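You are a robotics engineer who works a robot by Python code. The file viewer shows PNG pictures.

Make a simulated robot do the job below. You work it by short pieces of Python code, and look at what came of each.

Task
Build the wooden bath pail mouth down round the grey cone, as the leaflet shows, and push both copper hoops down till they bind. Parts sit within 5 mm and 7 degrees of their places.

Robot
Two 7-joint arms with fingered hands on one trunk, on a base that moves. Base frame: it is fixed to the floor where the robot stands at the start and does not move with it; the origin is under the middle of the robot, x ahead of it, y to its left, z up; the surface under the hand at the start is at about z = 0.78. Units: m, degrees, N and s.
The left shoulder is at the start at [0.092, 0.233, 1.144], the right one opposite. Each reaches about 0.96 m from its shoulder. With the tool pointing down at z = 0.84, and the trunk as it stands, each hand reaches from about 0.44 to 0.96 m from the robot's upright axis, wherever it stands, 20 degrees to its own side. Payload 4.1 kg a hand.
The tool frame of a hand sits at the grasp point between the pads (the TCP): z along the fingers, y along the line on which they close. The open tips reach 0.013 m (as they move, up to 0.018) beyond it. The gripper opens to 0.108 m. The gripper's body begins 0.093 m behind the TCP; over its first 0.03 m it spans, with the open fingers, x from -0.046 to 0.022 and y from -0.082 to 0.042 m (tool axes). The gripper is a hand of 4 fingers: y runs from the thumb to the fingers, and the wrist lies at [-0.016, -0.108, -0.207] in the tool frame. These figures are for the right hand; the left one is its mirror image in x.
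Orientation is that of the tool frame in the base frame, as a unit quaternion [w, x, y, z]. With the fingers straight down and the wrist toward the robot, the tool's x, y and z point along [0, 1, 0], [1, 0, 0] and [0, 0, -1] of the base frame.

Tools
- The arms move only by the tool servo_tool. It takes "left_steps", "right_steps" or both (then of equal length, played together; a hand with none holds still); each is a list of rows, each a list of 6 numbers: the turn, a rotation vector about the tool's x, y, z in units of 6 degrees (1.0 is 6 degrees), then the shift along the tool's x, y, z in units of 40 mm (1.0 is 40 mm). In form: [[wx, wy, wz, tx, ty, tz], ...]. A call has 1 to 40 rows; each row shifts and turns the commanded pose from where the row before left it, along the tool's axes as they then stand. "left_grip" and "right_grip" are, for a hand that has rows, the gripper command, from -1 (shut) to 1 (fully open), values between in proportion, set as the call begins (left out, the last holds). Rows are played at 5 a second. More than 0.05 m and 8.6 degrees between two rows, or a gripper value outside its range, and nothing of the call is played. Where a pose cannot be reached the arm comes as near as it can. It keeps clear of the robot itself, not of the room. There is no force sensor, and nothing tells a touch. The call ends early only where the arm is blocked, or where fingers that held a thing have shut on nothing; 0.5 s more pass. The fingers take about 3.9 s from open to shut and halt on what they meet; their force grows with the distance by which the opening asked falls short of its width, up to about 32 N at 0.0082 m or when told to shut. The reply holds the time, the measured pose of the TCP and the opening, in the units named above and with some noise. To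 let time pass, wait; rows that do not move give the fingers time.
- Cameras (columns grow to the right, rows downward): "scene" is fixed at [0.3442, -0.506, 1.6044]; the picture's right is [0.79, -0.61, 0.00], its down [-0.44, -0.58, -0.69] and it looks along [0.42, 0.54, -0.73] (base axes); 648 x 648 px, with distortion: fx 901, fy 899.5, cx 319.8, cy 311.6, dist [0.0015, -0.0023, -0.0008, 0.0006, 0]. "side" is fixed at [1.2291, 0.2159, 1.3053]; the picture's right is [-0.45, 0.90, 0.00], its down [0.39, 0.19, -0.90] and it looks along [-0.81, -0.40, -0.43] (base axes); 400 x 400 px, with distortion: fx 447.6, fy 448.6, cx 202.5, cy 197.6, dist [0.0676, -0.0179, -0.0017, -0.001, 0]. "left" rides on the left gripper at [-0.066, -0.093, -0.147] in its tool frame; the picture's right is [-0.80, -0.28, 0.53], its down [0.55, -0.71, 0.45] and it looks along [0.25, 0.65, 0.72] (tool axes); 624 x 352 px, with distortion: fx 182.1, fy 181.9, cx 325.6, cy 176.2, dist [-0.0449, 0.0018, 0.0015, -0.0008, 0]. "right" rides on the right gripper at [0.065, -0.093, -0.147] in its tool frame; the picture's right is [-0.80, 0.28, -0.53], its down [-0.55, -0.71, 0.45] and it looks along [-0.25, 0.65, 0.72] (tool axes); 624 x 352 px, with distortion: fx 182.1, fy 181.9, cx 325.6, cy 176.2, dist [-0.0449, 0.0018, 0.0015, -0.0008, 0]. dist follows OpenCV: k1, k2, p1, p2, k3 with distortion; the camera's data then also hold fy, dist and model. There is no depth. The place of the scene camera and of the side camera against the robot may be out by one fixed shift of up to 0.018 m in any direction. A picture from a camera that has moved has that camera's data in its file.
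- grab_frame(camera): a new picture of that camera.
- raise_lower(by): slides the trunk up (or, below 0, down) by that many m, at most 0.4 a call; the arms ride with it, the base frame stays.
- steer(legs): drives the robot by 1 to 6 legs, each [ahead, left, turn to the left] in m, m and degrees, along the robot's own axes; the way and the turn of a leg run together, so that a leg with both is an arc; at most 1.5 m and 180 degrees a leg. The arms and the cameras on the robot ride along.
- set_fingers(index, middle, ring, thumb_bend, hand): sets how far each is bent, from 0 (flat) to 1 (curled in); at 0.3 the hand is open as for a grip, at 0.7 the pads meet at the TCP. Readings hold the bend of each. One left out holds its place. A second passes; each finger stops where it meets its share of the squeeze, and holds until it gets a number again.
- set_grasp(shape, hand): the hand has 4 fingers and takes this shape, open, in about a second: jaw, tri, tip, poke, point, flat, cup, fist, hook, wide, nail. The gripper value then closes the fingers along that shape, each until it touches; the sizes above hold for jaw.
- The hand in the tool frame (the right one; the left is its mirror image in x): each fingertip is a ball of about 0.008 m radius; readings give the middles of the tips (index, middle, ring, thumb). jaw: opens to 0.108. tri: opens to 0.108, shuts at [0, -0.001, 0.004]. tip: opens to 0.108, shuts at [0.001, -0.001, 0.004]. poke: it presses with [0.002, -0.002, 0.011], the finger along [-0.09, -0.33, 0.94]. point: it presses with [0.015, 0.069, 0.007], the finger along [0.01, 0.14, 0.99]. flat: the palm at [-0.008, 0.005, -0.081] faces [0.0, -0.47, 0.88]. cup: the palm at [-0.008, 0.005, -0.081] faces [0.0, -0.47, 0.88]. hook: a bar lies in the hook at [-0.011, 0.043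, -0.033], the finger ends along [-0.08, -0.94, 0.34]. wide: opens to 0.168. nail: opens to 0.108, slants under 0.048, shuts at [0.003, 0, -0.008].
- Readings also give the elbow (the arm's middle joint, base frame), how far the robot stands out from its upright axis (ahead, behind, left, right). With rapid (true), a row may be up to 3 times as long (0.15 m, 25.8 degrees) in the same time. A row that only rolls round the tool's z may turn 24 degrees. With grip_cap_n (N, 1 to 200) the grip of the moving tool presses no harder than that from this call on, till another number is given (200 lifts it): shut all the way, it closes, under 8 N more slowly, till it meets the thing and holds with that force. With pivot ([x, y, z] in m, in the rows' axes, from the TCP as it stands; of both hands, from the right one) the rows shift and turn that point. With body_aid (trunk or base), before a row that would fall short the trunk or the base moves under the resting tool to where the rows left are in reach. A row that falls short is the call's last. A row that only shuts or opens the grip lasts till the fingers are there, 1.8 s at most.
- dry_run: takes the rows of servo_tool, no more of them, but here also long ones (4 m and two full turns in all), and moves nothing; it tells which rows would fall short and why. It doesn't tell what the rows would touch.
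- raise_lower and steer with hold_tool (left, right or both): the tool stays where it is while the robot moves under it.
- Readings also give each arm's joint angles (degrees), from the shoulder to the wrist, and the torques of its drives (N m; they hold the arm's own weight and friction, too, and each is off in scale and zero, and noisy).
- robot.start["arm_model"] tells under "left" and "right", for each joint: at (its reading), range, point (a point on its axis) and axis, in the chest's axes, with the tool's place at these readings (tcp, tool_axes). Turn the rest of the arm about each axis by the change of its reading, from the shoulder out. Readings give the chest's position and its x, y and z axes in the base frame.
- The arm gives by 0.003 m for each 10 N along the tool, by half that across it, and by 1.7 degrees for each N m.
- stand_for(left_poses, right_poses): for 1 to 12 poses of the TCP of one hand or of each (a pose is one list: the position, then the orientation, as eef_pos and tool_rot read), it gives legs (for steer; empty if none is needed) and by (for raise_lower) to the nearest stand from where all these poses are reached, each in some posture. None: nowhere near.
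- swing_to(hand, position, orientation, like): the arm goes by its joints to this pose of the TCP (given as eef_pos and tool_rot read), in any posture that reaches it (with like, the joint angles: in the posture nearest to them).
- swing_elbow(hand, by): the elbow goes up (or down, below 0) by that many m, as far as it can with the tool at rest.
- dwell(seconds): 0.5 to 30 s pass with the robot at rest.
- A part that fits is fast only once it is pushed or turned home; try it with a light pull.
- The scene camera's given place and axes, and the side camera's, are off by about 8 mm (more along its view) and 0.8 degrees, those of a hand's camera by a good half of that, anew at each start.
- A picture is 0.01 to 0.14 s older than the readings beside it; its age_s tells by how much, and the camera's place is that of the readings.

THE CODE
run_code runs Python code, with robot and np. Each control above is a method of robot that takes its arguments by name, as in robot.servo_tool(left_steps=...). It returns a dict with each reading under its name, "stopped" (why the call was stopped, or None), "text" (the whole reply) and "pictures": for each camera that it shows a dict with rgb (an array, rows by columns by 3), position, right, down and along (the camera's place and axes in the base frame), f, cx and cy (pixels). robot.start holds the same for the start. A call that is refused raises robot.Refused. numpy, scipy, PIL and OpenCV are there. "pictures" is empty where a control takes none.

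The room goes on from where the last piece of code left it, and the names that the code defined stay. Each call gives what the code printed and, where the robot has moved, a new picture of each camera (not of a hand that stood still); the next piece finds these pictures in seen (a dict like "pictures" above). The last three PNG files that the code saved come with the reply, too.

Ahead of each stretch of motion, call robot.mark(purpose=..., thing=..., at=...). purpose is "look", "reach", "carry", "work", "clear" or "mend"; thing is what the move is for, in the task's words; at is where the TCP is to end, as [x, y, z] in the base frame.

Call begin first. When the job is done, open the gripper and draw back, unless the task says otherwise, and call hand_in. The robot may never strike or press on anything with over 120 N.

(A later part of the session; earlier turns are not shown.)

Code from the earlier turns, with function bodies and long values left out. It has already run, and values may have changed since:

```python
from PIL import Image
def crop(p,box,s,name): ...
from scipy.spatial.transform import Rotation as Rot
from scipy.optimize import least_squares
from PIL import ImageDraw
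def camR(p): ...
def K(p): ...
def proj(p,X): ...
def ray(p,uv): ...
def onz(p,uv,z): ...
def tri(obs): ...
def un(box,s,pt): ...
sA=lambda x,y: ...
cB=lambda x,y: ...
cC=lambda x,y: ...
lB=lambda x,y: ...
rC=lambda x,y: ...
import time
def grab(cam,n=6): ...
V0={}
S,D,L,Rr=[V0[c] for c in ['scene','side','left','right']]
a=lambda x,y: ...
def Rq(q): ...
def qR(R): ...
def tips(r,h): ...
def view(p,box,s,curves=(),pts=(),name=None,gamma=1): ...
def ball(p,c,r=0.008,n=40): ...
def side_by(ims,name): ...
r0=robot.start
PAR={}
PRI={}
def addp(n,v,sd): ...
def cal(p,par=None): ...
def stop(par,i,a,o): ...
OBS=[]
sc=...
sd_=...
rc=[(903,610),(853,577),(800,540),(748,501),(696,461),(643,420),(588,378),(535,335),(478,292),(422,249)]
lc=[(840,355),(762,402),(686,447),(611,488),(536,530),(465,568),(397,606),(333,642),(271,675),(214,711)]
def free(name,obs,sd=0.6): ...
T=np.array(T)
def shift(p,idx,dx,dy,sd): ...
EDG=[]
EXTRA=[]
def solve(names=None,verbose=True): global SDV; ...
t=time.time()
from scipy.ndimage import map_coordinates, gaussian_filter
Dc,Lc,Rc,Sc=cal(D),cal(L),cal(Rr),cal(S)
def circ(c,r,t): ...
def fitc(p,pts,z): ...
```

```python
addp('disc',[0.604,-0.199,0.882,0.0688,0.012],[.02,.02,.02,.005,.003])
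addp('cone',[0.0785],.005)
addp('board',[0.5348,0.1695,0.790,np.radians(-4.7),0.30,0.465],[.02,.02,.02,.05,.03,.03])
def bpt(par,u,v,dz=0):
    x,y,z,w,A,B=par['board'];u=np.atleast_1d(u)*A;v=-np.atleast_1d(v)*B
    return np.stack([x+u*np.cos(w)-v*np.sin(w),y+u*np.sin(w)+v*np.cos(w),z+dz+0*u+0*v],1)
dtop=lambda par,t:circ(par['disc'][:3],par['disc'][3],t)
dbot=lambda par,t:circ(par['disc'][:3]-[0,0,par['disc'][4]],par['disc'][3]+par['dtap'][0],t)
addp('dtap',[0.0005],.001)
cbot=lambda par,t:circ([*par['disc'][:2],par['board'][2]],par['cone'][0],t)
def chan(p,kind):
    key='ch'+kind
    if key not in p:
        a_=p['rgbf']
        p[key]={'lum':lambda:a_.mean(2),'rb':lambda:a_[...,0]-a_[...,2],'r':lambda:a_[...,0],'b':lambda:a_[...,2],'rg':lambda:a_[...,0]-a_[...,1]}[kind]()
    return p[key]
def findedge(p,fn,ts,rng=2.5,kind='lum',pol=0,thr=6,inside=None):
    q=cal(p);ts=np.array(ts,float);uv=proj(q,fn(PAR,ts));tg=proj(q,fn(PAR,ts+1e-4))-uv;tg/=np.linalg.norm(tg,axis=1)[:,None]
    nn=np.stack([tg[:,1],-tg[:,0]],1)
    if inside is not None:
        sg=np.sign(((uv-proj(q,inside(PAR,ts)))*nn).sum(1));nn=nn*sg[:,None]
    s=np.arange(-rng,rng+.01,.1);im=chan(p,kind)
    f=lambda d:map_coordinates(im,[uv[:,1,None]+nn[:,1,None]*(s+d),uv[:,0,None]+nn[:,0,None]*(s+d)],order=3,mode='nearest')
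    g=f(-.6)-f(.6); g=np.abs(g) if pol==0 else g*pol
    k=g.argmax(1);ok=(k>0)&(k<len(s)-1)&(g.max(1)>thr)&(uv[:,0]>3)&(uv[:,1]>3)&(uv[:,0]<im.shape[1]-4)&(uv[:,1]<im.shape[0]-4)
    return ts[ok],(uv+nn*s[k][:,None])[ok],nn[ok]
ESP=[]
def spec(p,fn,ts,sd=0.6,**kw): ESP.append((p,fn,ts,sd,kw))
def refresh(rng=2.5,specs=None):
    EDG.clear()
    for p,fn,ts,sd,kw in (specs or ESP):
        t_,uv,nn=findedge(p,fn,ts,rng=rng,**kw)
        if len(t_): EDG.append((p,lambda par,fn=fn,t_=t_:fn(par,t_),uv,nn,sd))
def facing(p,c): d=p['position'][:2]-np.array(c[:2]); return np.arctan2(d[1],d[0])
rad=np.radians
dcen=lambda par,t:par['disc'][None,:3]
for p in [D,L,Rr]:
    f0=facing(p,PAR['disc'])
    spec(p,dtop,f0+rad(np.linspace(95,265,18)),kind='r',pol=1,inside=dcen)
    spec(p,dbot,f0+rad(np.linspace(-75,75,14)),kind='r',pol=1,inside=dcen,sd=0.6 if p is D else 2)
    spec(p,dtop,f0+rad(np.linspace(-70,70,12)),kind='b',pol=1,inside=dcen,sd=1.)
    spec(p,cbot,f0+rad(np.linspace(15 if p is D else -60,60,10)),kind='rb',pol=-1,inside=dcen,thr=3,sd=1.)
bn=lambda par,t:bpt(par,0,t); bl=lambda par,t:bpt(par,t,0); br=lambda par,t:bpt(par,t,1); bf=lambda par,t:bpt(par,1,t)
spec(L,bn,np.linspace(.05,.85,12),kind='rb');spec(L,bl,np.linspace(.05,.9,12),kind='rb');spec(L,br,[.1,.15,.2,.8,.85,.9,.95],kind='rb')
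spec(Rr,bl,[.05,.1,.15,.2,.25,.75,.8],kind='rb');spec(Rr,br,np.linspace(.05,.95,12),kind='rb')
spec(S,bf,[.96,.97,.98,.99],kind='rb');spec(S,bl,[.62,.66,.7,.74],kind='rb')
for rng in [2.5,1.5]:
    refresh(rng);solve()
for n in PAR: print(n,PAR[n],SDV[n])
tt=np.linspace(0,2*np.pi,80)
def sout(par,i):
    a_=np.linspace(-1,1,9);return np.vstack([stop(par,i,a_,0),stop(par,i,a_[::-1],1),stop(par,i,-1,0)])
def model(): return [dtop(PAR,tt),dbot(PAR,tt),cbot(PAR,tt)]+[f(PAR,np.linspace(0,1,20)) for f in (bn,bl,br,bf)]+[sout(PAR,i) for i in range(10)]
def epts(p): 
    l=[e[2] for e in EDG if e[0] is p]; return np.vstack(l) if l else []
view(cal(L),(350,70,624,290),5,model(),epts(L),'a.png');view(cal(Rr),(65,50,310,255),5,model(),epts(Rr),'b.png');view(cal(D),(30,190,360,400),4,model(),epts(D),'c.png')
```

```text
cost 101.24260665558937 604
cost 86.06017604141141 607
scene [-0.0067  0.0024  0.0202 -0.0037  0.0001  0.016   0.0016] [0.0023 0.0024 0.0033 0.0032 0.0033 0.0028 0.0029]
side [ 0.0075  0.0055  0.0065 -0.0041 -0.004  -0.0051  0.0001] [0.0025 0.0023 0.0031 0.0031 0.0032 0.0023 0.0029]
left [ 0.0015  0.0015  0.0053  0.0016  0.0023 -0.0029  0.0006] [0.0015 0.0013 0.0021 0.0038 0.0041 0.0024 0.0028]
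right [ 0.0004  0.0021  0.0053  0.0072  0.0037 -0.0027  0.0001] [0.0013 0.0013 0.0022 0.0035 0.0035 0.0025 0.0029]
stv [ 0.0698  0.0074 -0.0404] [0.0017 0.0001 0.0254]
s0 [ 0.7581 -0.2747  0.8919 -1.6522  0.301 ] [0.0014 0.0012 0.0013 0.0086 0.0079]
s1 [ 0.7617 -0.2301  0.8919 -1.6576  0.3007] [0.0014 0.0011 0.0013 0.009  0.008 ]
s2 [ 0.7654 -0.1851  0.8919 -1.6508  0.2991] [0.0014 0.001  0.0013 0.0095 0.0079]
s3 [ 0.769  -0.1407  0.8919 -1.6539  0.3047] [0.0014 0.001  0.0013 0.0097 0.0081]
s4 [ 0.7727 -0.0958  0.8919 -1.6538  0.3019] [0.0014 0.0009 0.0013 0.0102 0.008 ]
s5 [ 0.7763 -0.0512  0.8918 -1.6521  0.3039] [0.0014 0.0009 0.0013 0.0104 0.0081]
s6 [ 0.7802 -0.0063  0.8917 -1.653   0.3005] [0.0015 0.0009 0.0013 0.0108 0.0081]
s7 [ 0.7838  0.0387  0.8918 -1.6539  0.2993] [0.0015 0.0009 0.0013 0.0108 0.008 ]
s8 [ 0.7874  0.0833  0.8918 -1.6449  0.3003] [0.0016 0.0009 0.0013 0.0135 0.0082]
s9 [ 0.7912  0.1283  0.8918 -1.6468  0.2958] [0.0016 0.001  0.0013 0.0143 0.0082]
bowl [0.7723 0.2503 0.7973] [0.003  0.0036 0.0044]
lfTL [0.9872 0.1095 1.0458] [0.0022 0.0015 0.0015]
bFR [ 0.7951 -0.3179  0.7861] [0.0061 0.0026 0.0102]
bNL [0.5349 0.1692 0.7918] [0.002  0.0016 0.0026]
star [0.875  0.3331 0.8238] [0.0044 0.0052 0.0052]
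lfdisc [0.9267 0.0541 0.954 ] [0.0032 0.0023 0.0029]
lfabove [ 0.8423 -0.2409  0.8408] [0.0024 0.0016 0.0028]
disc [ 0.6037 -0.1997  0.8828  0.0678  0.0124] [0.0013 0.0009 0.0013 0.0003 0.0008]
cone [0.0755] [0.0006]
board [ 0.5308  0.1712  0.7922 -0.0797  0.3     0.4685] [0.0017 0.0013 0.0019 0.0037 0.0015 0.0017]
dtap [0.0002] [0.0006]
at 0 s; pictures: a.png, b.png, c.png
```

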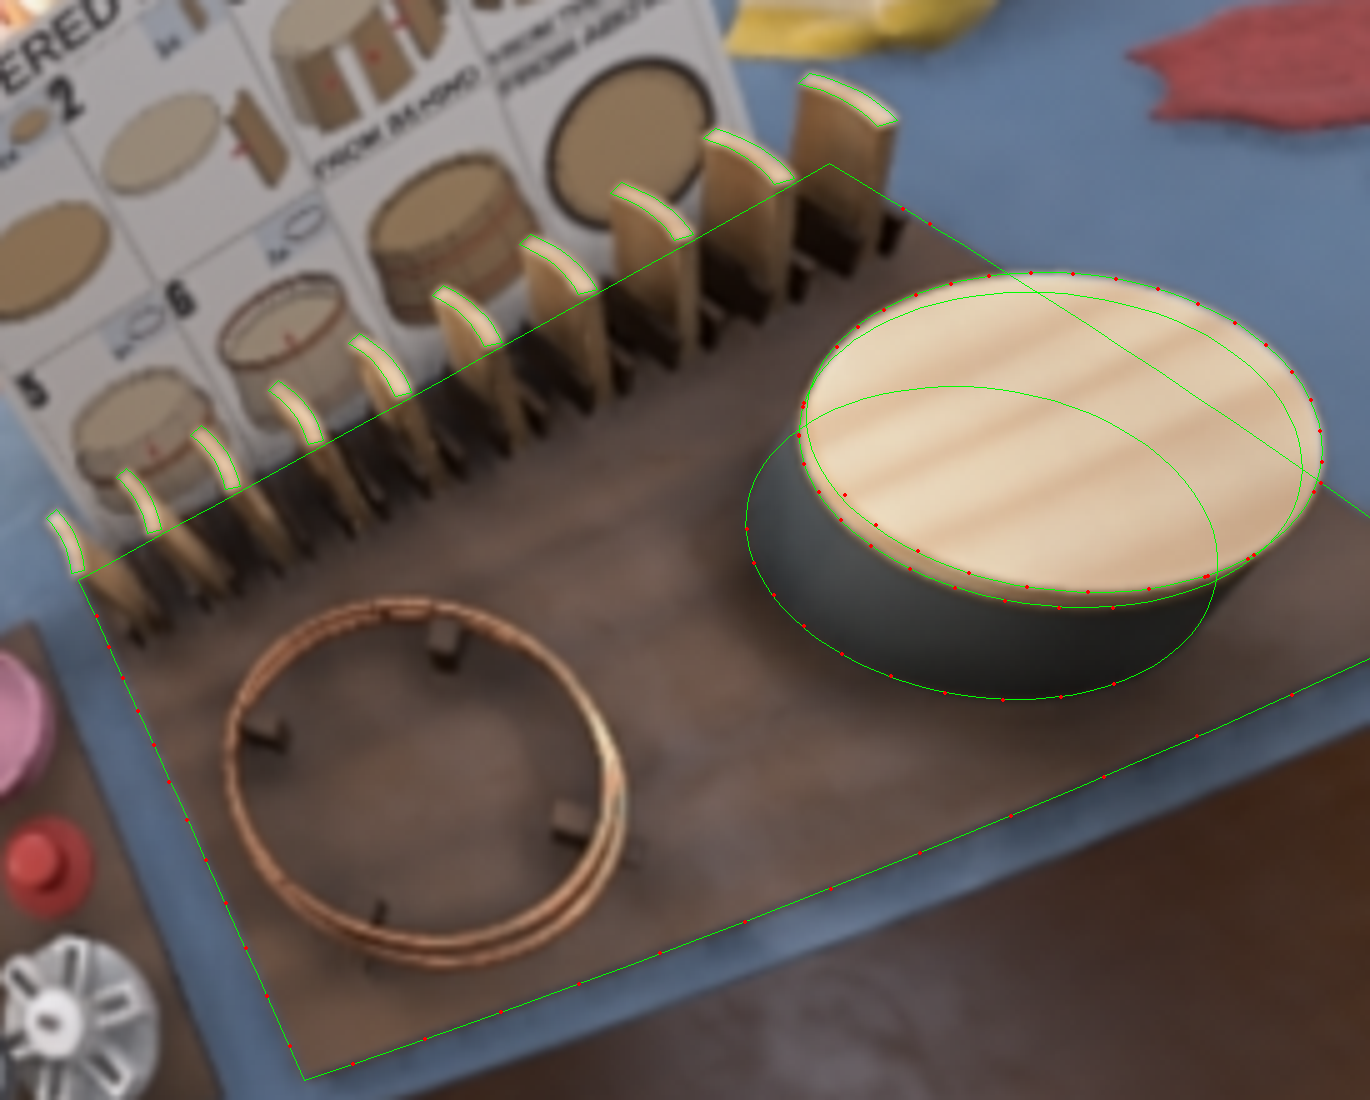

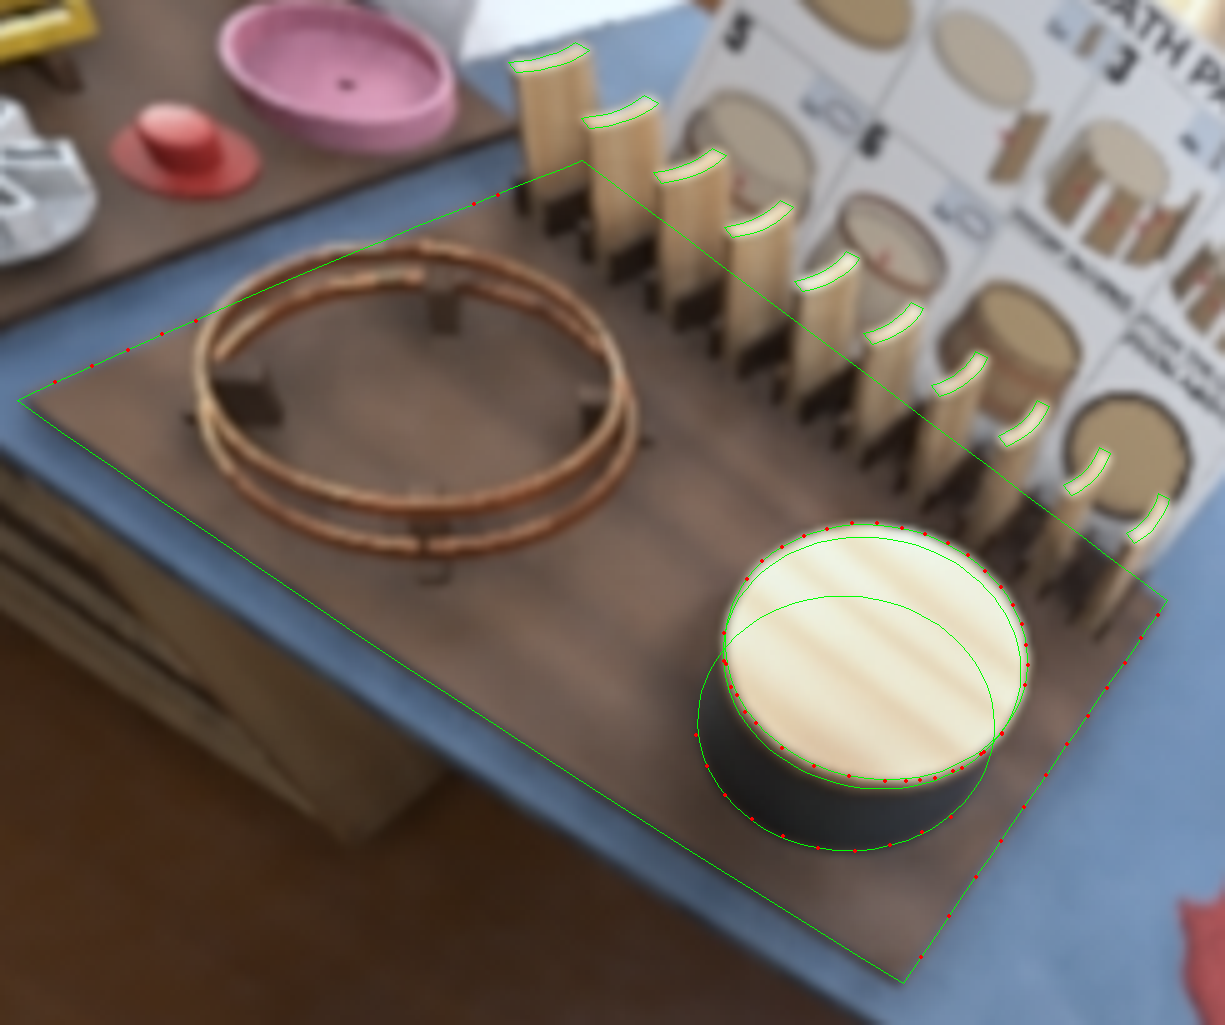

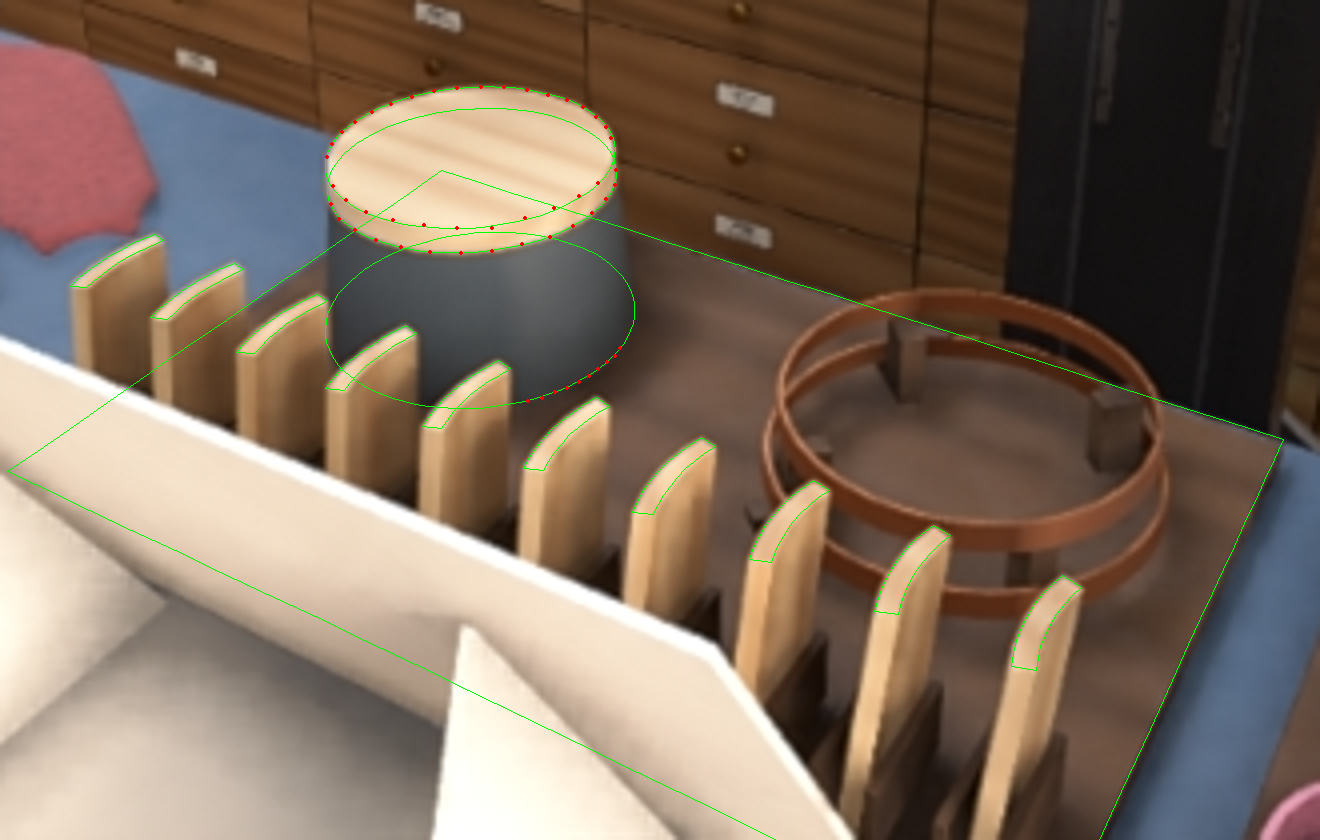

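```python
Sc=cal(S)
zb=PAR['board'][2]
cur=[]
for i in [0,1,8,9]:
    for a_,o in [(-1,0),(-1,1),(1,1)]:
        q=stop(PAR,i,a_,o)[0]; cur.append(np.array([q,[q[0],q[1],zb]]))
side_by([view(Sc,(455,450,570,605),7,cur,gamma=.6),view(Sc,(270,230,350,360),8,cur,gamma=.6)],'a.png')
AM=robot.start['arm_model']
def fk(h,q,chest=None,full=False):
    m=AM[h];R=np.eye(3);t=np.zeros(3);pts=[];axs=[]
    for j in range(7):
        ax=np.array(m['axis'][j]);ax=ax/np.linalg.norm(ax);pt=np.array(m['point'][j])
        pts.append(R@pt+t);axs.append(R@ax)
        Rj=Rot.from_rotvec(ax*np.radians(q[j]-m['at'][j])).as_matrix()
        t=t+R@(pt-Rj@pt);R=R@Rj
    cp=np.array(r0['chest position']) if chest is None else np.array(chest);CA=np.array(r0['chest axes']).T
    p=cp+CA@(R@np.array(m['tcp'])+t);Rt=CA@R@np.array(m['tool_axes']).T
    if full: return p,Rt,cp+np.array(pts)@CA.T,np.array(axs)@CA.T
    return p,Rt
for h in ['left','right']: print(fk(h,AM[h]['at']),r0[h+'_eef_pos'])
def Rdown(psi,tilt=0):
    # psi heading of tool y (deg); tilt about tool x (deg)
    c,s=np.cos(rad(psi)),np.sin(rad(psi))
    return np.array([[-s,c,0],[c,s,0],[0,0,-1.]]).T@Rot.from_rotvec([rad(tilt),0,0]).as_matrix()
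def ik(h,p,R,q0,chest=None,w=1e-3):
    lo,hi=np.array(AM[h]['range']).T
    def f(q):
        a_,B=fk(h,q,chest);return np.concatenate([(a_-p)*10,Rot.from_matrix(B@R.T).as_rotvec()*2,w*rad(q-q0),0.02*(2*(q-(lo+hi)/2)/(hi-lo))**8])
    s=least_squares(f,np.clip(q0,lo+.5,hi-.5),bounds=(lo,hi),x_scale=30,max_nfev=60)
    return s.x,np.linalg.norm(s.fun[:3])/10,np.degrees(np.linalg.norm(s.fun[3:6])/2),np.min(np.minimum(s.x-lo,hi-s.x))
C0=PAR['disc'][:3]
for h in ['left','right']:
  for nm,pos in [('cone',C0+[0,0,.01]),('s0',PAR['s0'][:3]),('s9',PAR['s9'][:3])]:
    print(h,nm)
    for sg in [1,-1]:
        q=np.array(AM[h]['at'])
        for psi in np.arange(0,200,30)*sg:
            q,e,er,mg=ik(h,pos,Rdown(psi-5),q); print('  ',psi-5,np.round(q),round(e*1000,1),round(er,1),round(mg))
            if er>3: break
```

```text
(array([0.5843, 0.1485, 1.1672]), array([[-0.    ,  1.    ,  0.0028],
       [ 1.    , -0.    ,  0.0001],
       [ 0.0001,  0.0028, -1.    ]])) [0.5889, 0.1482, 1.164]
(array([ 0.4699, -0.312 ,  1.163 ]), array([[ 0.0001,  1.    ,  0.0025],
       [ 1.    , -0.    , -0.0001],
       [-0.0001,  0.0025, -1.    ]])) [0.4743, -0.3116, 1.1602]
left cone
   -5 [ 97.  13. -92.  95.  56. -76. 106.] 0.0 0.0 36
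   25 [ 109.    4. -101.   85.   77.  -82.  130.] 0.0 0.0 27
   55 [ 115.   -7. -107.   65.  101.  -88.  143.] 0.0 0.0 16
   85 [ 106.  -21. -100.   29.  103. -108.  150.] 0.3 0.1 2
   115 [ 103.  -23.  -86.   18.  100. -115.  172.] 16.1 5.4 0
   -5 [ 97.  13. -92.  95.  56. -76. 106.] 0.0 0.0 36
   -35 [ 90.  19. -87.  97.  52. -61.  75.] 0.0 0.0 42
   -65 [ 87.  21. -82.  94.  69. -48.  33.] 0.0 0.0 44
   -95 [ 89.  19. -78.  81. 103. -50. -21.] 0.0 0.0 42
   -125 [ 86.   7. -62.  59. 110. -77. -61.] 0.0 0.0 30
   -155 [  93.  -12.  -40.   21.   92. -105. -102.] 4.0 1.3 10
   -185 [  95.  -15.  -47.   21.   91. -113. -127.] 19.0 6.1 2
left s0
   -5 [ 101.  -18. -106.   21.   89.  -54.   64.] 5.9 1.7 5
   25 [ 102.  -21. -112.   21.   89.  -66.   94.] 23.5 7.2 2
   -5 [ 101.  -18. -106.   21.   89.  -54.   64.] 5.9 1.7 5
   -35 [ 98. -14. -88.  22.  90. -47.  24.] 1.1 0.3 9
   -65 [ 94. -11. -64.  21.  91. -50. -20.] 12.2 3.6 12
left s9
   -5 [ 71.  41. -66.  87.  49. -68.  59.] 0.0 0.0 47
   25 [ 81.  38. -82.  84.  52. -79.  94.] 0.0 0.0 36
   55 [  96.   29. -103.   73.   74.  -83.  121.] 0.0 0.0 32
   85 [  99.   15. -113.   48.   97.  -91.  133.] 0.0 0.0 24
   115 [  92.    6.  -97.   21.   90. -106.  144.] 14.3 4.8 9
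   -5 [ 71.  41. -66.  87.  49. -68.  59.] 0.0 0.0 47
   -35 [ 71.  43. -63.  82.  69. -56.  19.] 0.0 0.0 59
   -65 [ 75.  39. -60.  67.  97. -61. -29.] 0.0 0.0 54
   -95 [ 84.  22. -52.  25. 106. -87. -78.] 0.0 0.0 23
   -125 [  84.   18.  -39.   21.   91. -100. -104.] 21.1 7.0 15
right cone
   -5 [  83.   66.  -82.  112. -122.   68. -102.] 0.0 0.0 32
   25 [  97.   70. -106.  107. -104.   34. -137.] 0.0 0.0 35
   55 [ 100.   70. -113.  106.  -90.   23. -172.] 13.6 10.1 0
   -5 [  83.   66.  -82.  112. -122.   68. -102.] 0.0 0.0 32
   -35 [  99.   56. -101.  107. -115.   78.  -68.] 0.0 0.0 37
   -65 [ 105.   47. -109.   97.  -99.   86.  -46.] 0.0 0.0 29
   -95 [ 106.   41. -116.   84.  -81.   91.  -30.] 0.0 0.0 24
   -125 [ 105.   38. -120.   72.  -64.   96.  -14.] 0.0 0.0 19
   -155 [ 101.   38. -121.   64.  -49.   99.    4.] 0.0 0.0 16
   -185 [  96.   43. -117.   62.  -39.   96.   27.] 0.0 0.0 19
right s0
   -5 [  73.   59.  -67.   77. -115.   60. -136.] 0.0 0.0 36
   25 [  78.   63.  -82.   74.  -90.   42. -172.] 6.3 4.5 0
   -5 [  73.   59.  -67.   77. -115.   60. -136.] 0.0 0.0 36
   -35 [  91.   54.  -94.   74. -112.   67.  -97.] 0.0 0.0 48
   -65 [  95.   44. -102.   62. -104.   81.  -75.] 0.0 0.0 34
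   -95 [  97.   33. -112.   42.  -87.   92.  -61.] 0.0 0.0 23
   -125 [  90.   18. -129.    4.  -64.  108.  -58.] 1.7 0.6 2
   -155 [  89.   21. -147.    4.  -34.  113.  -32.] 19.2 6.3 0
right s9
   -5 [  96.    5.  -86.   30. -107.   61. -124.] 0.0 0.0 28
   25 [  93.   12.  -86.   35.  -90.   48. -160.] 0.0 0.0 12
   55 [  92.   20.  -89.   51.  -90.   37. -172.] 23.2 14.2 0
   -5 [  96.    5.  -86.   30. -107.   61. -124.] 0.0 0.0 28
   -35 [  95.  -10.  -33.    7. -164.   76. -108.] 5.9 1.9 0
   -65 [  96.  -11.  -34.    7. -164.   87.  -82.] 29.3 9.6 0
at 0 s; pictures: a.png
```

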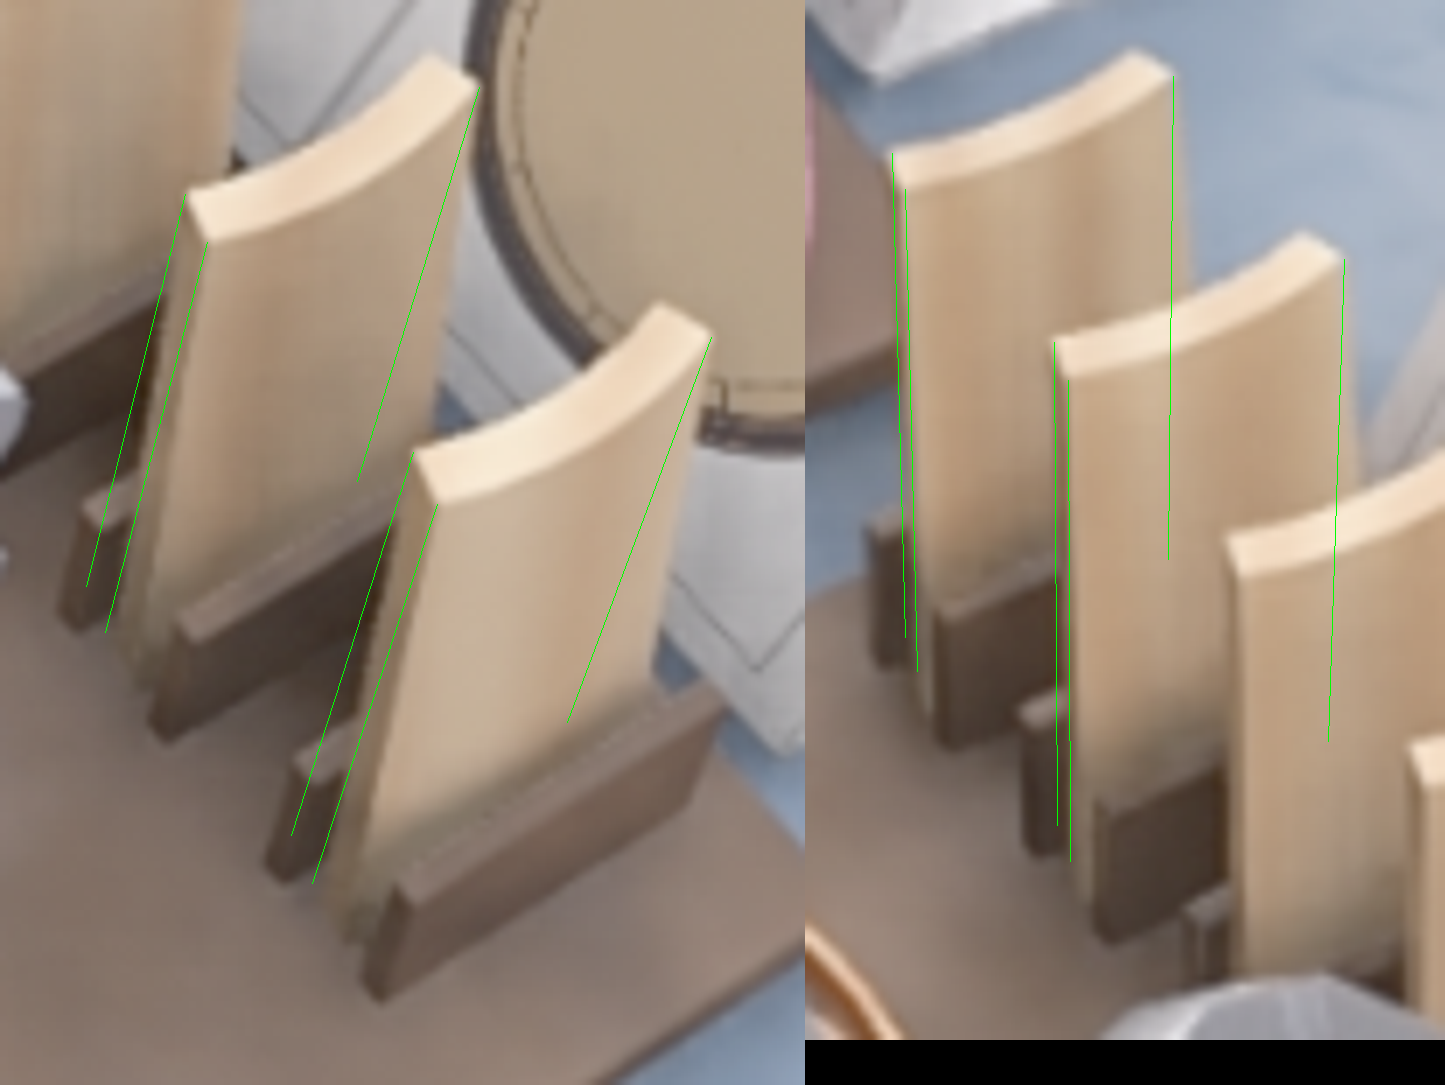

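```python
Rc=cal(Rr);Lc=cal(L)
for z in [0.2,0.3,0.4]: print('base',z,onz(Rc,(152,300),z),onz(Rc,(162,348),z),onz(Rc,(92,276),z),onz(Lc,(520,323),z),onz(Lc,(487,345),z))
print('table edge',onz(Rc,(100,165),.78),onz(Rc,(280,283),.78),'cabinet foot',onz(Rc,(138,218),0))
addp('lean',[rad(5.5),rad(5.5)],.05)  # lean in rack, cone angle
def sedge(par,i,a_,o,t):
    x,y,z,yaw,b=par[f's{i}'];ri,th,sl=par['stv'];t=np.atleast_1d(t);ln,al=par['lean']
    r=ri+th*o+t*np.tan(al); n=r*np.cos(a_*b)-(ri+th/2)+t*(np.tan(ln)-np.tan(al)); u=r*np.sin(a_*b)
    return np.stack([x+n*np.cos(yaw)-u*np.sin(yaw),y+n*np.sin(yaw)+u*np.cos(yaw),z-t],1)
for i in range(10):
    for a_,o in [(-1,0),(1,1)]:
        spec(S,lambda par,t,i=i,a_=a_,o=o:sedge(par,i,a_,o,t),np.linspace(.004,.06 if (i in(0,1,9)) else .025,6),kind='rb' if a_==1 or i==9 else 'lum',thr=4,sd=.5)
    spec(S,lambda par,t,i=i:stop(par,i,t,0),np.linspace(-.8,.8,6),kind='r',sd=.4)
    spec(S,lambda par,t,i=i:stop(par,i,t,1),np.linspace(-.8,.8,6),kind='lum',sd=.4)
    spec(D,lambda par,t,i=i:sedge(par,i,1,1,t),np.linspace(.005,.03 if i<7 else .07,4),kind='r',sd=.5)
    spec(D,lambda par,t,i=i:sedge(par,i,-1,0,t),np.linspace(.005,.02 if i<4 else .06,4),kind='r',sd=.5)
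for rng in [2,1.2]: refresh(rng);solve()
print(np.degrees(PAR['lean']),np.degrees(SDV['lean']),PAR['stv'])
print([round(2*(PAR['stv'][0]+PAR['stv'][1]/2)*np.sin(PAR[f's{i}'][4])*1000,1) for i in range(10)])
YAW=-4.7;AL=5.7
def poses():
    out=[]
    for k in range(10):
        phi=-126+YAW+36*k; ins=k<=5
        ps=(-90 if ins else 90)+YAW; tl=-AL if ins else AL
        out.append(('left',f'pick{k}',PAR[f's{k}'][:3],Rdown(ps,tl)))
        out.append(('left',f'up{k}',PAR[f's{k}'][:3]+[0,0,.12],Rdown(ps,tl)))
        out.append(('left',f'put{k}',C0+[.071*np.cos(rad(phi)),.071*np.sin(rad(phi)),.013],Rdown(phi if ins else phi-180,tl)))
    for nm,c in [('stand',np.array([.624,.054,.81])),('pail',np.array([.604,-.2,.81]))]:
        for h,sg in [('left',1),('right',-1)]:
            out.append((h,nm,c+[0,sg*.08,0],Rot.from_rotvec([-sg*rad(22),0,0]).as_matrix()@Rdown(YAW)))
    return out
print(Rdown(-90,-AL)[:,2], (Rot.from_rotvec([-rad(22),0,0]).as_matrix()@Rdown(0))[:,2])
for d in [(0.08,-0.075,0),(0.11,-0.075,0),(0.1,-0.04,0)]:
    ch=np.array(r0['chest position'])+d; print(d); o=[]
    for h,nm,p_,R_ in poses():
        q0=np.array([85,35,-80,95,70,-70,60.]) if h=='left' else np.array([85,35,-80,95,-110,60,-110.])
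        q,e,er,mg=ik(h,p_,R_,q0,ch); o.append(f"{h[0]}{nm}:{mg:.0f}/{q[3]:.0f}"+('!' if e>.001 else ''))
    print(' '.join(o))
```

```text
base 0.2 [ 0.2748 -0.13    0.2   ] [ 0.1513 -0.2659  0.2   ] [0.269  0.1038 0.2   ] [ 0.3041 -0.0395  0.2   ] [0.2794 0.1102 0.2   ]
base 0.3 [ 0.2848 -0.1408  0.3   ] [ 0.1725 -0.2644  0.3   ] [0.2795 0.0719 0.3   ] [ 0.3216 -0.0284  0.3   ] [0.2991 0.1079 0.3   ]
base 0.4 [ 0.2948 -0.1516  0.4   ] [ 0.1936 -0.2628  0.4   ] [0.29   0.0399 0.4   ] [ 0.3391 -0.0172  0.4   ] [0.3189 0.1055 0.4   ]
table edge [0.5037 0.0733 0.78  ] [ 0.454 -0.422  0.78 ] cabinet foot [0.5398 0.2053 0.    ]
cost 243.20585040704034 908
cost 211.96175766307562 906
[5.806  5.2227] [0.239  0.7425] [ 0.0719  0.0078 -0.0104]
[np.float64(43.5), np.float64(43.5), np.float64(43.2), np.float64(43.6), np.float64(43.5), np.float64(43.6), np.float64(42.3), np.float64(42.4), np.float64(42.1), np.float64(42.6)]
[ 0.     -0.0993 -0.9951] [ 0.     -0.3746 -0.9272]
(0.08, -0.075, 0)
lpick0:34/59 lup0:36/59 lput0:41/94 lpick1:41/66 lup1:43/66 lput1:40/104 lpick2:46/71 lup2:46/71 lput2:36/108 lpick3:52/74 lup3:45/74 lput3:35/109 lpick4:53/76 lup4:43/76 lput4:30/109 lpick5:51/77 lup5:42/77 lput5:14/103 lpick6:19/78 lup6:27/76 lput6:31/113 lpick7:20/83 lup7:27/81 lput7:16/128 lpick8:21/86 lup8:27/84 lput8:13/131 lpick9:23/88 lup9:26/86 lput9:23/121 lstand:15/129 rstand:27/111 lpail:17/127 rpail:22/122
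(0.11, -0.075, 0)
lpick0:38/70 lup0:40/70 lput0:42/100 lpick1:44/76 lup1:46/76 lput1:35/109 lpick2:50/81 lup2:48/80 lput2:31/113 lpick3:55/84 lup3:46/83 lput3:30/114 lpick4:54/86 lup4:45/85 lput4:29/114 lpick5:53/86 lup5:43/86 lput5:10/108 lpick6:15/86 lup6:23/84 lput6:25/119 lpick7:15/91 lup7:24/89 lput7:11/133 lpick8:17/94 lup8:25/92 lput8:9/135 lpick9:18/96 lup9:26/94 lput9:20/124 lstand:11/133 rstand:25/116 lpail:13/131 rpail:17/127
(0.1, -0.04, 0)
lpick0:32/60 lup0:34/60 lput0:38/93 lpick1:38/67 lup1:40/67 lput1:42/102 lpick2:44/73 lup2:46/73 lput2:38/106 lpick3:49/77 lup3:47/77 lput3:36/108 lpick4:55/80 lup4:44/80 lput4:30/107 lpick5:53/82 lup5:45/82 lput5:14/100 lpick6:17/79 lup6:25/77 lput6:30/114 lpick7:16/84 lup7:25/82 lput7:16/128 lpick8:17/88 lup8:25/86 lput8:15/129 lpick9:19/91 lup9:27/89 lput9:27/117 lstand:11/133 rstand:24/118 lpail:18/126 rpail:20/124
at 0 s; pictures: none, as the robot has not moved
```

```python
from scipy.spatial.transform import Slerp
from scipy.ndimage import gaussian_filter1d
last=robot.start; LOG=[]
def pose(h,r=None): r=r or last; return np.array(r[h+'_eef_pos'],float),Rq(r[h+'_tool_rot'])
def torows(ps):
    rows=[]
    for (p0,R0),(p1,R1) in zip(ps[:-1],ps[1:]):
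        rows.append([*(np.degrees(Rot.from_matrix(R0.T@R1).as_rotvec())/6),*(R0.T@(p1-p0)/.04)])
    return [[float(x) for x in r] for r in rows]
def curve(W,blend=0.03,vmax=.04,wmax=8.,n=None,ease=2,slow_end=None):
    # W: list of (p,R); rounded corners, eased timing. returns list of poses (first = start)
    P_=[np.array(w[0],float) for w in W];sl=Slerp(np.arange(len(W)),Rot.from_matrix([w[1] for w in W]))
    u=np.linspace(0,len(W)-1,400*(len(W)-1)+1);X=np.stack([np.interp(u,np.arange(len(W)),[p[k] for p in P_]) for k in range(3)],1)
    bl=np.ones(len(W))*blend if np.isscalar(blend) else [0]+list(blend)+[0]
    for i in range(1,len(W)-1):
        l0=np.linalg.norm(P_[i]-P_[i-1]);l1=np.linalg.norm(P_[i+1]-P_[i])
        if min(l0,l1)<1e-5 or bl[i]==0: continue
        f0=min(.5,bl[i]/l0);f1=min(.5,bl[i]/l1);A=P_[i]+(P_[i-1]-P_[i])*f0;B=P_[i]+(P_[i+1]-P_[i])*f1
        m=(u>i-f0)&(u<i+f1);s=np.interp(u[m],[i-f0,i,i+f1],[0,.5,1])[:,None];X[m]=(1-s)**2*A+2*s*(1-s)*P_[i]+s*s*B
    Rs=sl(u);dp=np.linalg.norm(np.diff(X,axis=0),axis=1);dr=np.degrees((Rs[:-1].inv()*Rs[1:]).magnitude())
    v=np.ones(len(dp))*vmax
    if slow_end: rem=np.cumsum(dp[::-1])[::-1]; v=np.minimum(v,slow_end+rem*.35)
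    c=np.concatenate([[0],np.cumsum(np.maximum(dp/v,dr/wmax)+1e-9)])
    n0=int(np.ceil(c[-1]+ease)); n=max(n or 0,n0)
    w=np.minimum(1,np.minimum((np.arange(n)+1)/(ease+1),(n-np.arange(n))/(ease+1)));ts=np.concatenate([[0],np.cumsum(w)])/w.sum()*c[-1]
    uu=np.clip(np.interp(ts,c,u),0,u[-1])
    return [(np.array([np.interp(a_,u,X[:,k]) for k in range(3)]),sl(a_).as_matrix()) for a_ in uu]
def rep(r,hs=('left','right')):
    global last; last=r; LOG.append({k:v for k,v in r.items() if k!='pictures'})
    if r['stopped']: print('STOPPED',r['stopped'])
    for h in hs:
        R=Rq(r[h+'_tool_rot'])
        print(h,r[h+'_eef_pos'],'psi %.1f'%np.degrees(np.arctan2(R[1,1],R[0,1])),'z',np.round(R[:,2],3),'w',r[h+'_width'],'tips',r[h+'_fingertips'],'q',r[h+'_joint angles'],'t',r['clock'])
    return r
def plan(left=None,right=None,start={},**kw):
    Ws={h:[start.get(h) or pose(h)]+list(w) for h,w in (('left',left),('right',right)) if w}
    n=max(len(curve(w,**kw))-1 for w in Ws.values()); kw['n']=n
    return {h+'_steps':torows(curve(w,**kw)) for h,w in Ws.items()}
def go(left=None,right=None,args={},**kw):
    pl=plan(left,right,**kw);n=len(next(iter(pl.values())));assert n<=40,n
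    r=rep(robot.servo_tool(**pl,**args),[k[:-6] for k in pl])
    for h,w in (('left',left),('right',right)):
        if w: p_,R_=pose(h);print('  rows',n,'err mm',np.round((p_-w[-1][0])*1000,1),'deg',np.round(np.degrees(Rot.from_matrix(R_@w[-1][1].T).as_rotvec()),2))
    return r
def gv(w): return float(np.clip(w/0.108*2-1,-1,1))
def frame(phi,al=None):
    al=rad(AL if al is None else al);c,s=np.cos(rad(phi)),np.sin(rad(phi))
    e=np.array([c,s,0]);return e,np.array([-s,c,0]),np.array([0,0,1.])*np.cos(al)-e*np.sin(al)
e,u_,up=frame(-90+YAW)
pre=PAR['s0'][:3]+up*0.045
robot.mark(purpose='reach',thing='first stave',at=[float(x) for x in pre])
r=rep(robot.steer(legs=[[0.075,-0.075,0]]));print(r['text'])
park=(np.array([0.58,-0.49,0.94]),Rdown(15))
pl=plan(left=[(pre+[-.01,0.02,0.06],Rdown(-80+YAW,-AL)),(pre,Rdown(-90+YAW,-AL))],right=[park],blend=.06)
print(robot.dry_run(**pl)['text'])
```

```text
left [0.661, 0.0738, 1.1652] psi 0.0 z [-0.001  0.001 -1.   ] w 0.1077 tips [[-0.0088, 0.0604, 0.0043], [0.0103, 0.0608, 0.0043], [0.0276, 0.0619, 0.0005], [0.0073, -0.0609, 0.0014]] q [85.4, 58.1, -43.7, 123.9, 75.8, -105.6, 77.6] t 1.8
right [0.5475, -0.3857, 1.1614] psi -0.1 z [-0.001 -0.001 -1.   ] w 0.1078 tips [[0.0092, 0.0611, 0.0033], [-0.0096, 0.0619, 0.0038], [-0.0284, 0.0622, 0.0004], [-0.0071, -0.0608, 0.0019]] q [62.6, 84.4, -14.2, 117.1, -92.2, 101.7, -133.9] t 1.8
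clock: 1.8
left_eef_pos: [0.661, 0.0738, 1.1652]
left_tool_rot: [-0.001, 0.707, 0.707, 0.0]
left_width: 0.1077
left_shape: jaw
left_bend: [0.3, 0.3, 0.3, 0.3]
left_fingertips: [[-0.0088, 0.0604, 0.0043], [0.0103, 0.0608, 0.0043], [0.0276, 0.0619, 0.0005], [0.0073, -0.0609, 0.0014]]
left_joint angles: [85.4, 58.1, -43.7, 123.9, 75.8, -105.6, 77.6]
left_joint torques: [21.22, 3.11, 10.23, -0.9, -2.05, -0.04, 0.64]
left_elbow: [0.4678, 0.3851, 1.2109]
right_eef_pos: [0.5475, -0.3857, 1.1614]
right_tool_rot: [0.0, 0.708, 0.707, -0.001]
right_width: 0.1078
right_shape: jaw
right_bend: [0.3, 0.3, 0.3, 0.3]
right_fingertips: [[0.0092, 0.0611, 0.0033], [-0.0096, 0.0619, 0.0038], [-0.0284, 0.0622, 0.0004], [-0.0071, -0.0608, 0.0019]]
right_joint angles: [62.6, 84.4, -14.2, 117.1, -92.2, 101.7, -133.9]
right_joint torques: [14.48, 10.14, 6.55, -4.58, -0.15, -0.77, 0.02]
right_elbow: [0.314, -0.6593, 1.1968]
trunk travel left (down, up): [-0.632, 0.308]
robot x, y, heading: [0.0713, -0.0783, 0.3]
stands out: [0.671, 0.289, 0.535, 0.662]
chest position: [0.0772, -0.0758, 1.125]
chest axes: [[1.0, -0.0008, -0.0033], [0.0008, 1.0, 0.0002], [0.0033, -0.0002, 1.0]]
every row is in reach
left fingertips at the last pose, as now bent (base frame): [[0.744, -0.331, 0.939], [0.763, -0.332, 0.939], [0.781, -0.334, 0.944], [0.77, -0.211, 0.929]]
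right fingertips at the last pose, as now bent (base frame): [[0.636, -0.465, 0.937], [0.642, -0.483, 0.937], [0.646, -0.501, 0.941], [0.522, -0.512, 0.939]]
at 2 s; pictures: scene, right, left, side
```

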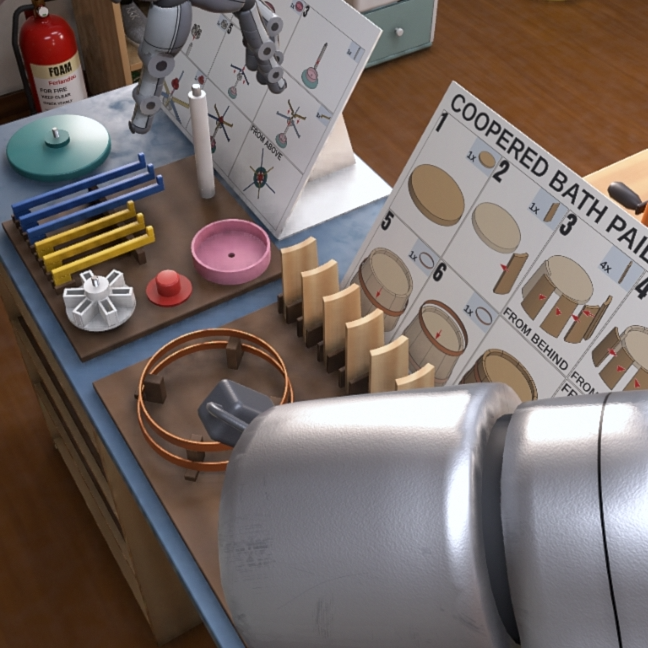

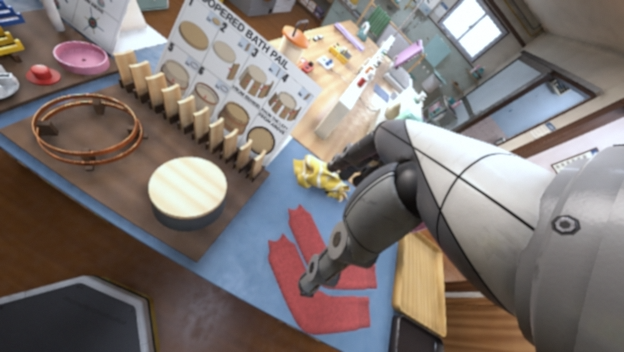

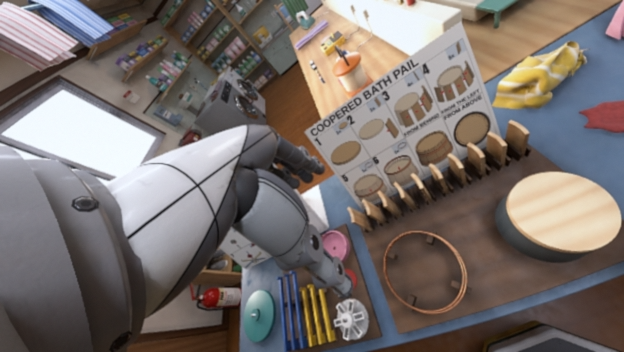

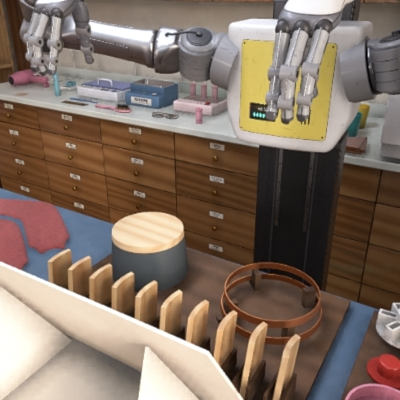

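```python
def grabs(cams=('scene','side','left','right'),n=4):
    V={c:grab(c,n)[0] for c in cams}
    for p in V.values(): p['r']={k:v for k,v in last.items() if k!='pictures'}
    return V
V1=grabs()
rep(robot.set_grasp(shape='tri',hand='left'),['left'])
r=go(left=[(pre+[-.01,0.02,0.06],Rdown(-80+YAW,-AL)),(pre,Rdown(-90+YAW,-AL))],right=[park],blend=.06,args=dict(left_grip=gv(0.026)))
print(r['text'])
V2=grabs()
for V in (V0,V1,V2):
    for h in ('left','right'):
        p_,R_=pose(h,V[h].get('r',r0));print(h,R_.T@(V[h]['position']-p_),R_.T@V[h]['along'],R_.T@V[h]['right'])
```

```text
left [0.6614, 0.0733, 1.1649] psi 0.0 z [-0.001  0.001 -1.   ] w 0.1052 tips [[-0.01, 0.0618, 0.0043], [0.0103, 0.0608, 0.0043], [0.0285, -0.0071, -0.0553], [0.0073, -0.0609, 0.0014]] q [85.4, 58.1, -43.7, 123.9, 75.7, -105.6, 77.6] t 2.7
left [0.7574, -0.2694, 0.9395] psi -94.5 z [-0.012 -0.097 -0.995] w 0.0247 tips [[-0.0094, 0.0196, 0.005], [0.0102, 0.0212, 0.0036], [0.0263, -0.0078, -0.0599], [0.0012, -0.0209, 0.0029]] q [82.1, 10.5, -51.2, 61.0, 94.2, -68.7, -35.4] t 6.9
right [0.5793, -0.4883, 0.9402] psi 14.9 z [-0.004  0.001 -1.   ] w 0.1078 tips [[0.0092, 0.0611, 0.0033], [-0.0096, 0.0619, 0.0038], [-0.0284, 0.0622, 0.0004], [-0.0071, -0.0608, 0.0019]] q [6.5, 94.0, -4.0, 112.5, -92.3, 54.1, -168.6] t 6.9
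  rows 15 err mm [-0.   1.4  3.1] deg [0.09 0.23 0.21]
  rows 15 err mm [-0.7  1.7  0.2] deg [ 0.05  0.25 -0.14]
clock: 6.9
left_eef_pos: [0.7574, -0.2694, 0.9395]
left_tool_rot: [0.049, 0.998, -0.039, -0.004]
left_width: 0.0247
left_shape: tri
left_bend: [0.6, 0.6, 0.95, 0.61]
left_fingertips: [[-0.0094, 0.0196, 0.005], [0.0102, 0.0212, 0.0036], [0.0263, -0.0078, -0.0599], [0.0012, -0.0209, 0.0029]]
left_joint angles: [82.1, 10.5, -51.2, 61.0, 94.2, -68.7, -35.4]
left_joint torques: [27.25, 3.29, 9.78, 5.31, -0.64, 0.4, 0.48]
left_elbow: [0.5429, 0.1023, 1.0902]
right_eef_pos: [0.5793, -0.4883, 0.9402]
right_tool_rot: [-0.002, 0.61, 0.793, -0.001]
right_width: 0.1078
right_shape: jaw
right_bend: [0.3, 0.3, 0.3, 0.3]
right_fingertips: [[0.0092, 0.0611, 0.0033], [-0.0096, 0.0619, 0.0038], [-0.0284, 0.0622, 0.0004], [-0.0071, -0.0608, 0.0019]]
right_joint angles: [6.5, 94.0, -4.0, 112.5, -92.3, 54.1, -168.6]
right_joint torques: [11.37, 18.4, 9.12, -2.56, 0.77, -0.82, 0.01]
right_elbow: [0.1875, -0.6955, 1.1522]
left joints allow a turn about the tool's z of: [20.0, -140.0]
right joints allow a turn about the tool's z of: [350.0, 0.0]
trunk travel left (down, up): [-0.632, 0.308]
robot x, y, heading: [0.0712, -0.0782, 0.2]
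stands out: [0.762, 0.289, 0.307, 0.692]
chest position: [0.077, -0.0777, 1.1244]
chest axes: [[1.0, -0.0009, -0.0038], [0.0009, 1.0, 0.0022], [0.0038, -0.0023, 1.0]]
left [-0.0652 -0.093  -0.1494] [0.2478 0.6524 0.7163] [-0.7969 -0.2832  0.5336]
right [ 0.0652 -0.0914 -0.1495] [-0.2474  0.6504  0.7181] [-0.7995  0.2816 -0.5306]
left [-0.0653 -0.0904 -0.1477] [0.2491 0.6501 0.7178] [-0.7966 -0.2841  0.5337]
right [ 0.066  -0.0931 -0.1475] [-0.2488  0.6486  0.7193] [-0.7991  0.2822 -0.531 ]
left [-0.065  -0.0938 -0.1474] [0.2475 0.65   0.7186] [-0.7968 -0.2855  0.5326]
right [ 0.0667 -0.0932 -0.148 ] [-0.2497  0.6503  0.7176] [-0.7978  0.2818 -0.533 ]
at 7 s; pictures: scene, right, left, side
```

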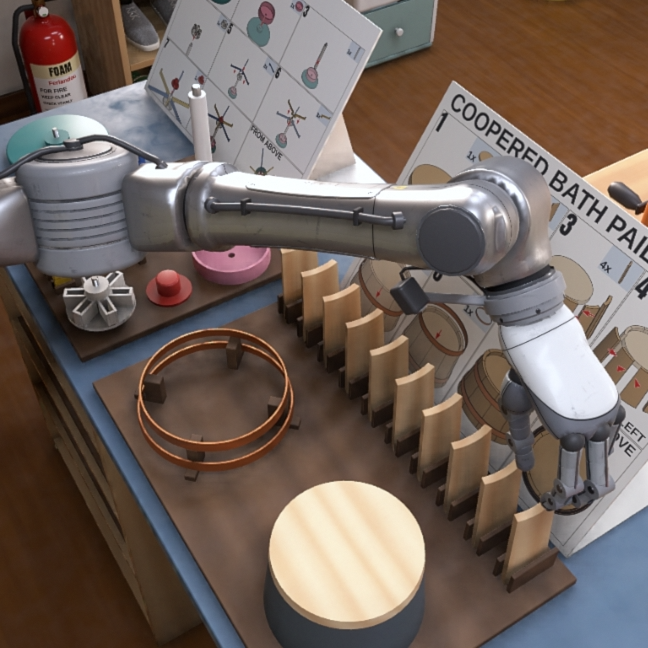

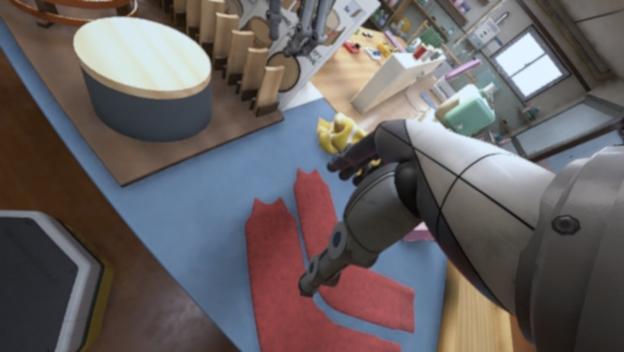

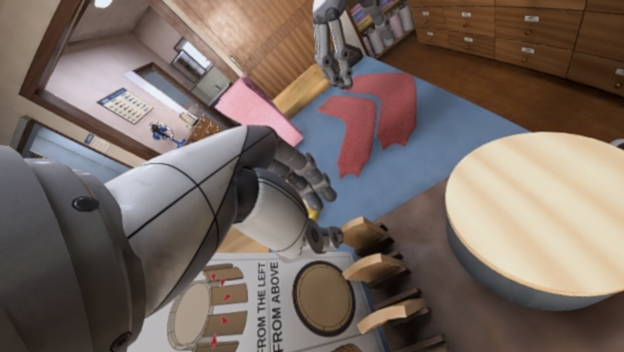

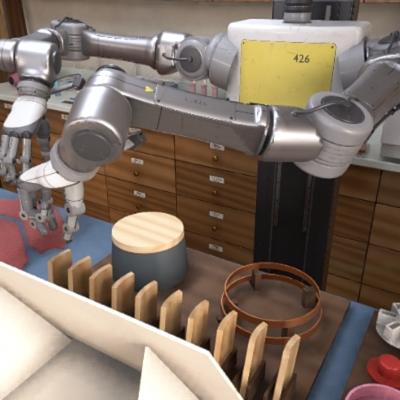

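```python
OFF={'left':np.array([-.0656,-.093,-.1473]),'right':np.array([.0654,-.093,-.1473])}
RC={}
for h in ('left','right'):
    RC[h]=Rot.from_matrix([camR(V[h])@pose(h,V[h].get('r',r0))[1] for V in (V0,V1,V2)]).mean().as_matrix()
print(RC)
M=np.diag([-1,1,1.]); Rm=Rot.from_matrix([RC['right'],M@RC['left']@M]).mean().as_matrix(); RC={'right':Rm,'left':M@Rm@M}
def tcp_of(p): R=camR(p).T@RC[p['cam']]; return p['position']-R@OFF[p['cam']],R
for V in (V0,V1,V2):
    for h in ('left','right'):
        p_,R_=tcp_of(V[h]);print(h,p_,R_[:,2],np.degrees(np.arctan2(R_[1,1],R_[0,1])).round(2),V[h].get('r',r0)[h+'_eef_pos'])
    print(np.linalg.norm(V['left']['position']-V['right']['position']))
print(pre,park[0])
view(cal(V2['left']),(280,100,624,352),4.5,model(),name='a.png');view(cal(V2['right']),(0,0,340,200),4.5,model(),name='b.png');view(cal(V2['scene']),(80,230,600,648),3,model(),name='c.png')
```

```text
{'left': array([[-0.7967, -0.2843,  0.5333],
       [ 0.5511, -0.704 ,  0.448 ],
       [ 0.2481,  0.6508,  0.7176]]), 'right': array([[-0.7988,  0.2819, -0.5315],
       [-0.5478, -0.7059,  0.4489],
       [-0.2486,  0.6498,  0.7183]])}
left [0.5893 0.1485 1.1664] [-0.0005  0.0007 -1.    ] -0.1 [0.5889, 0.1482, 1.164]
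right [ 0.4759 -0.3116  1.1623] [-0.0007  0.0011 -1.    ] -0.08 [0.4743, -0.3116, 1.1602]
0.34814203997793775
left [0.6636 0.0743 1.1656] [-0.0019  0.0032 -1.    ] -0.05 [0.661, 0.0738, 1.1652]
right [ 0.547  -0.3851  1.1613] [-0.003  -0.0001 -1.    ] -0.2 [0.5475, -0.3857, 1.1614]
0.34768160722131963
left [ 0.758  -0.2686  0.9395] [-0.011  -0.0963 -0.9953] -94.59 [0.7574, -0.2694, 0.9395]
right [ 0.5788 -0.4873  0.941 ] [-0.0039  0.0004 -1.    ] 14.79 [0.5793, -0.4883, 0.9402]
0.37035172471584366
[ 0.7574 -0.2708  0.9364] [ 0.58 -0.49  0.94]
at 7 s; pictures: a.png, b.png, c.png
```

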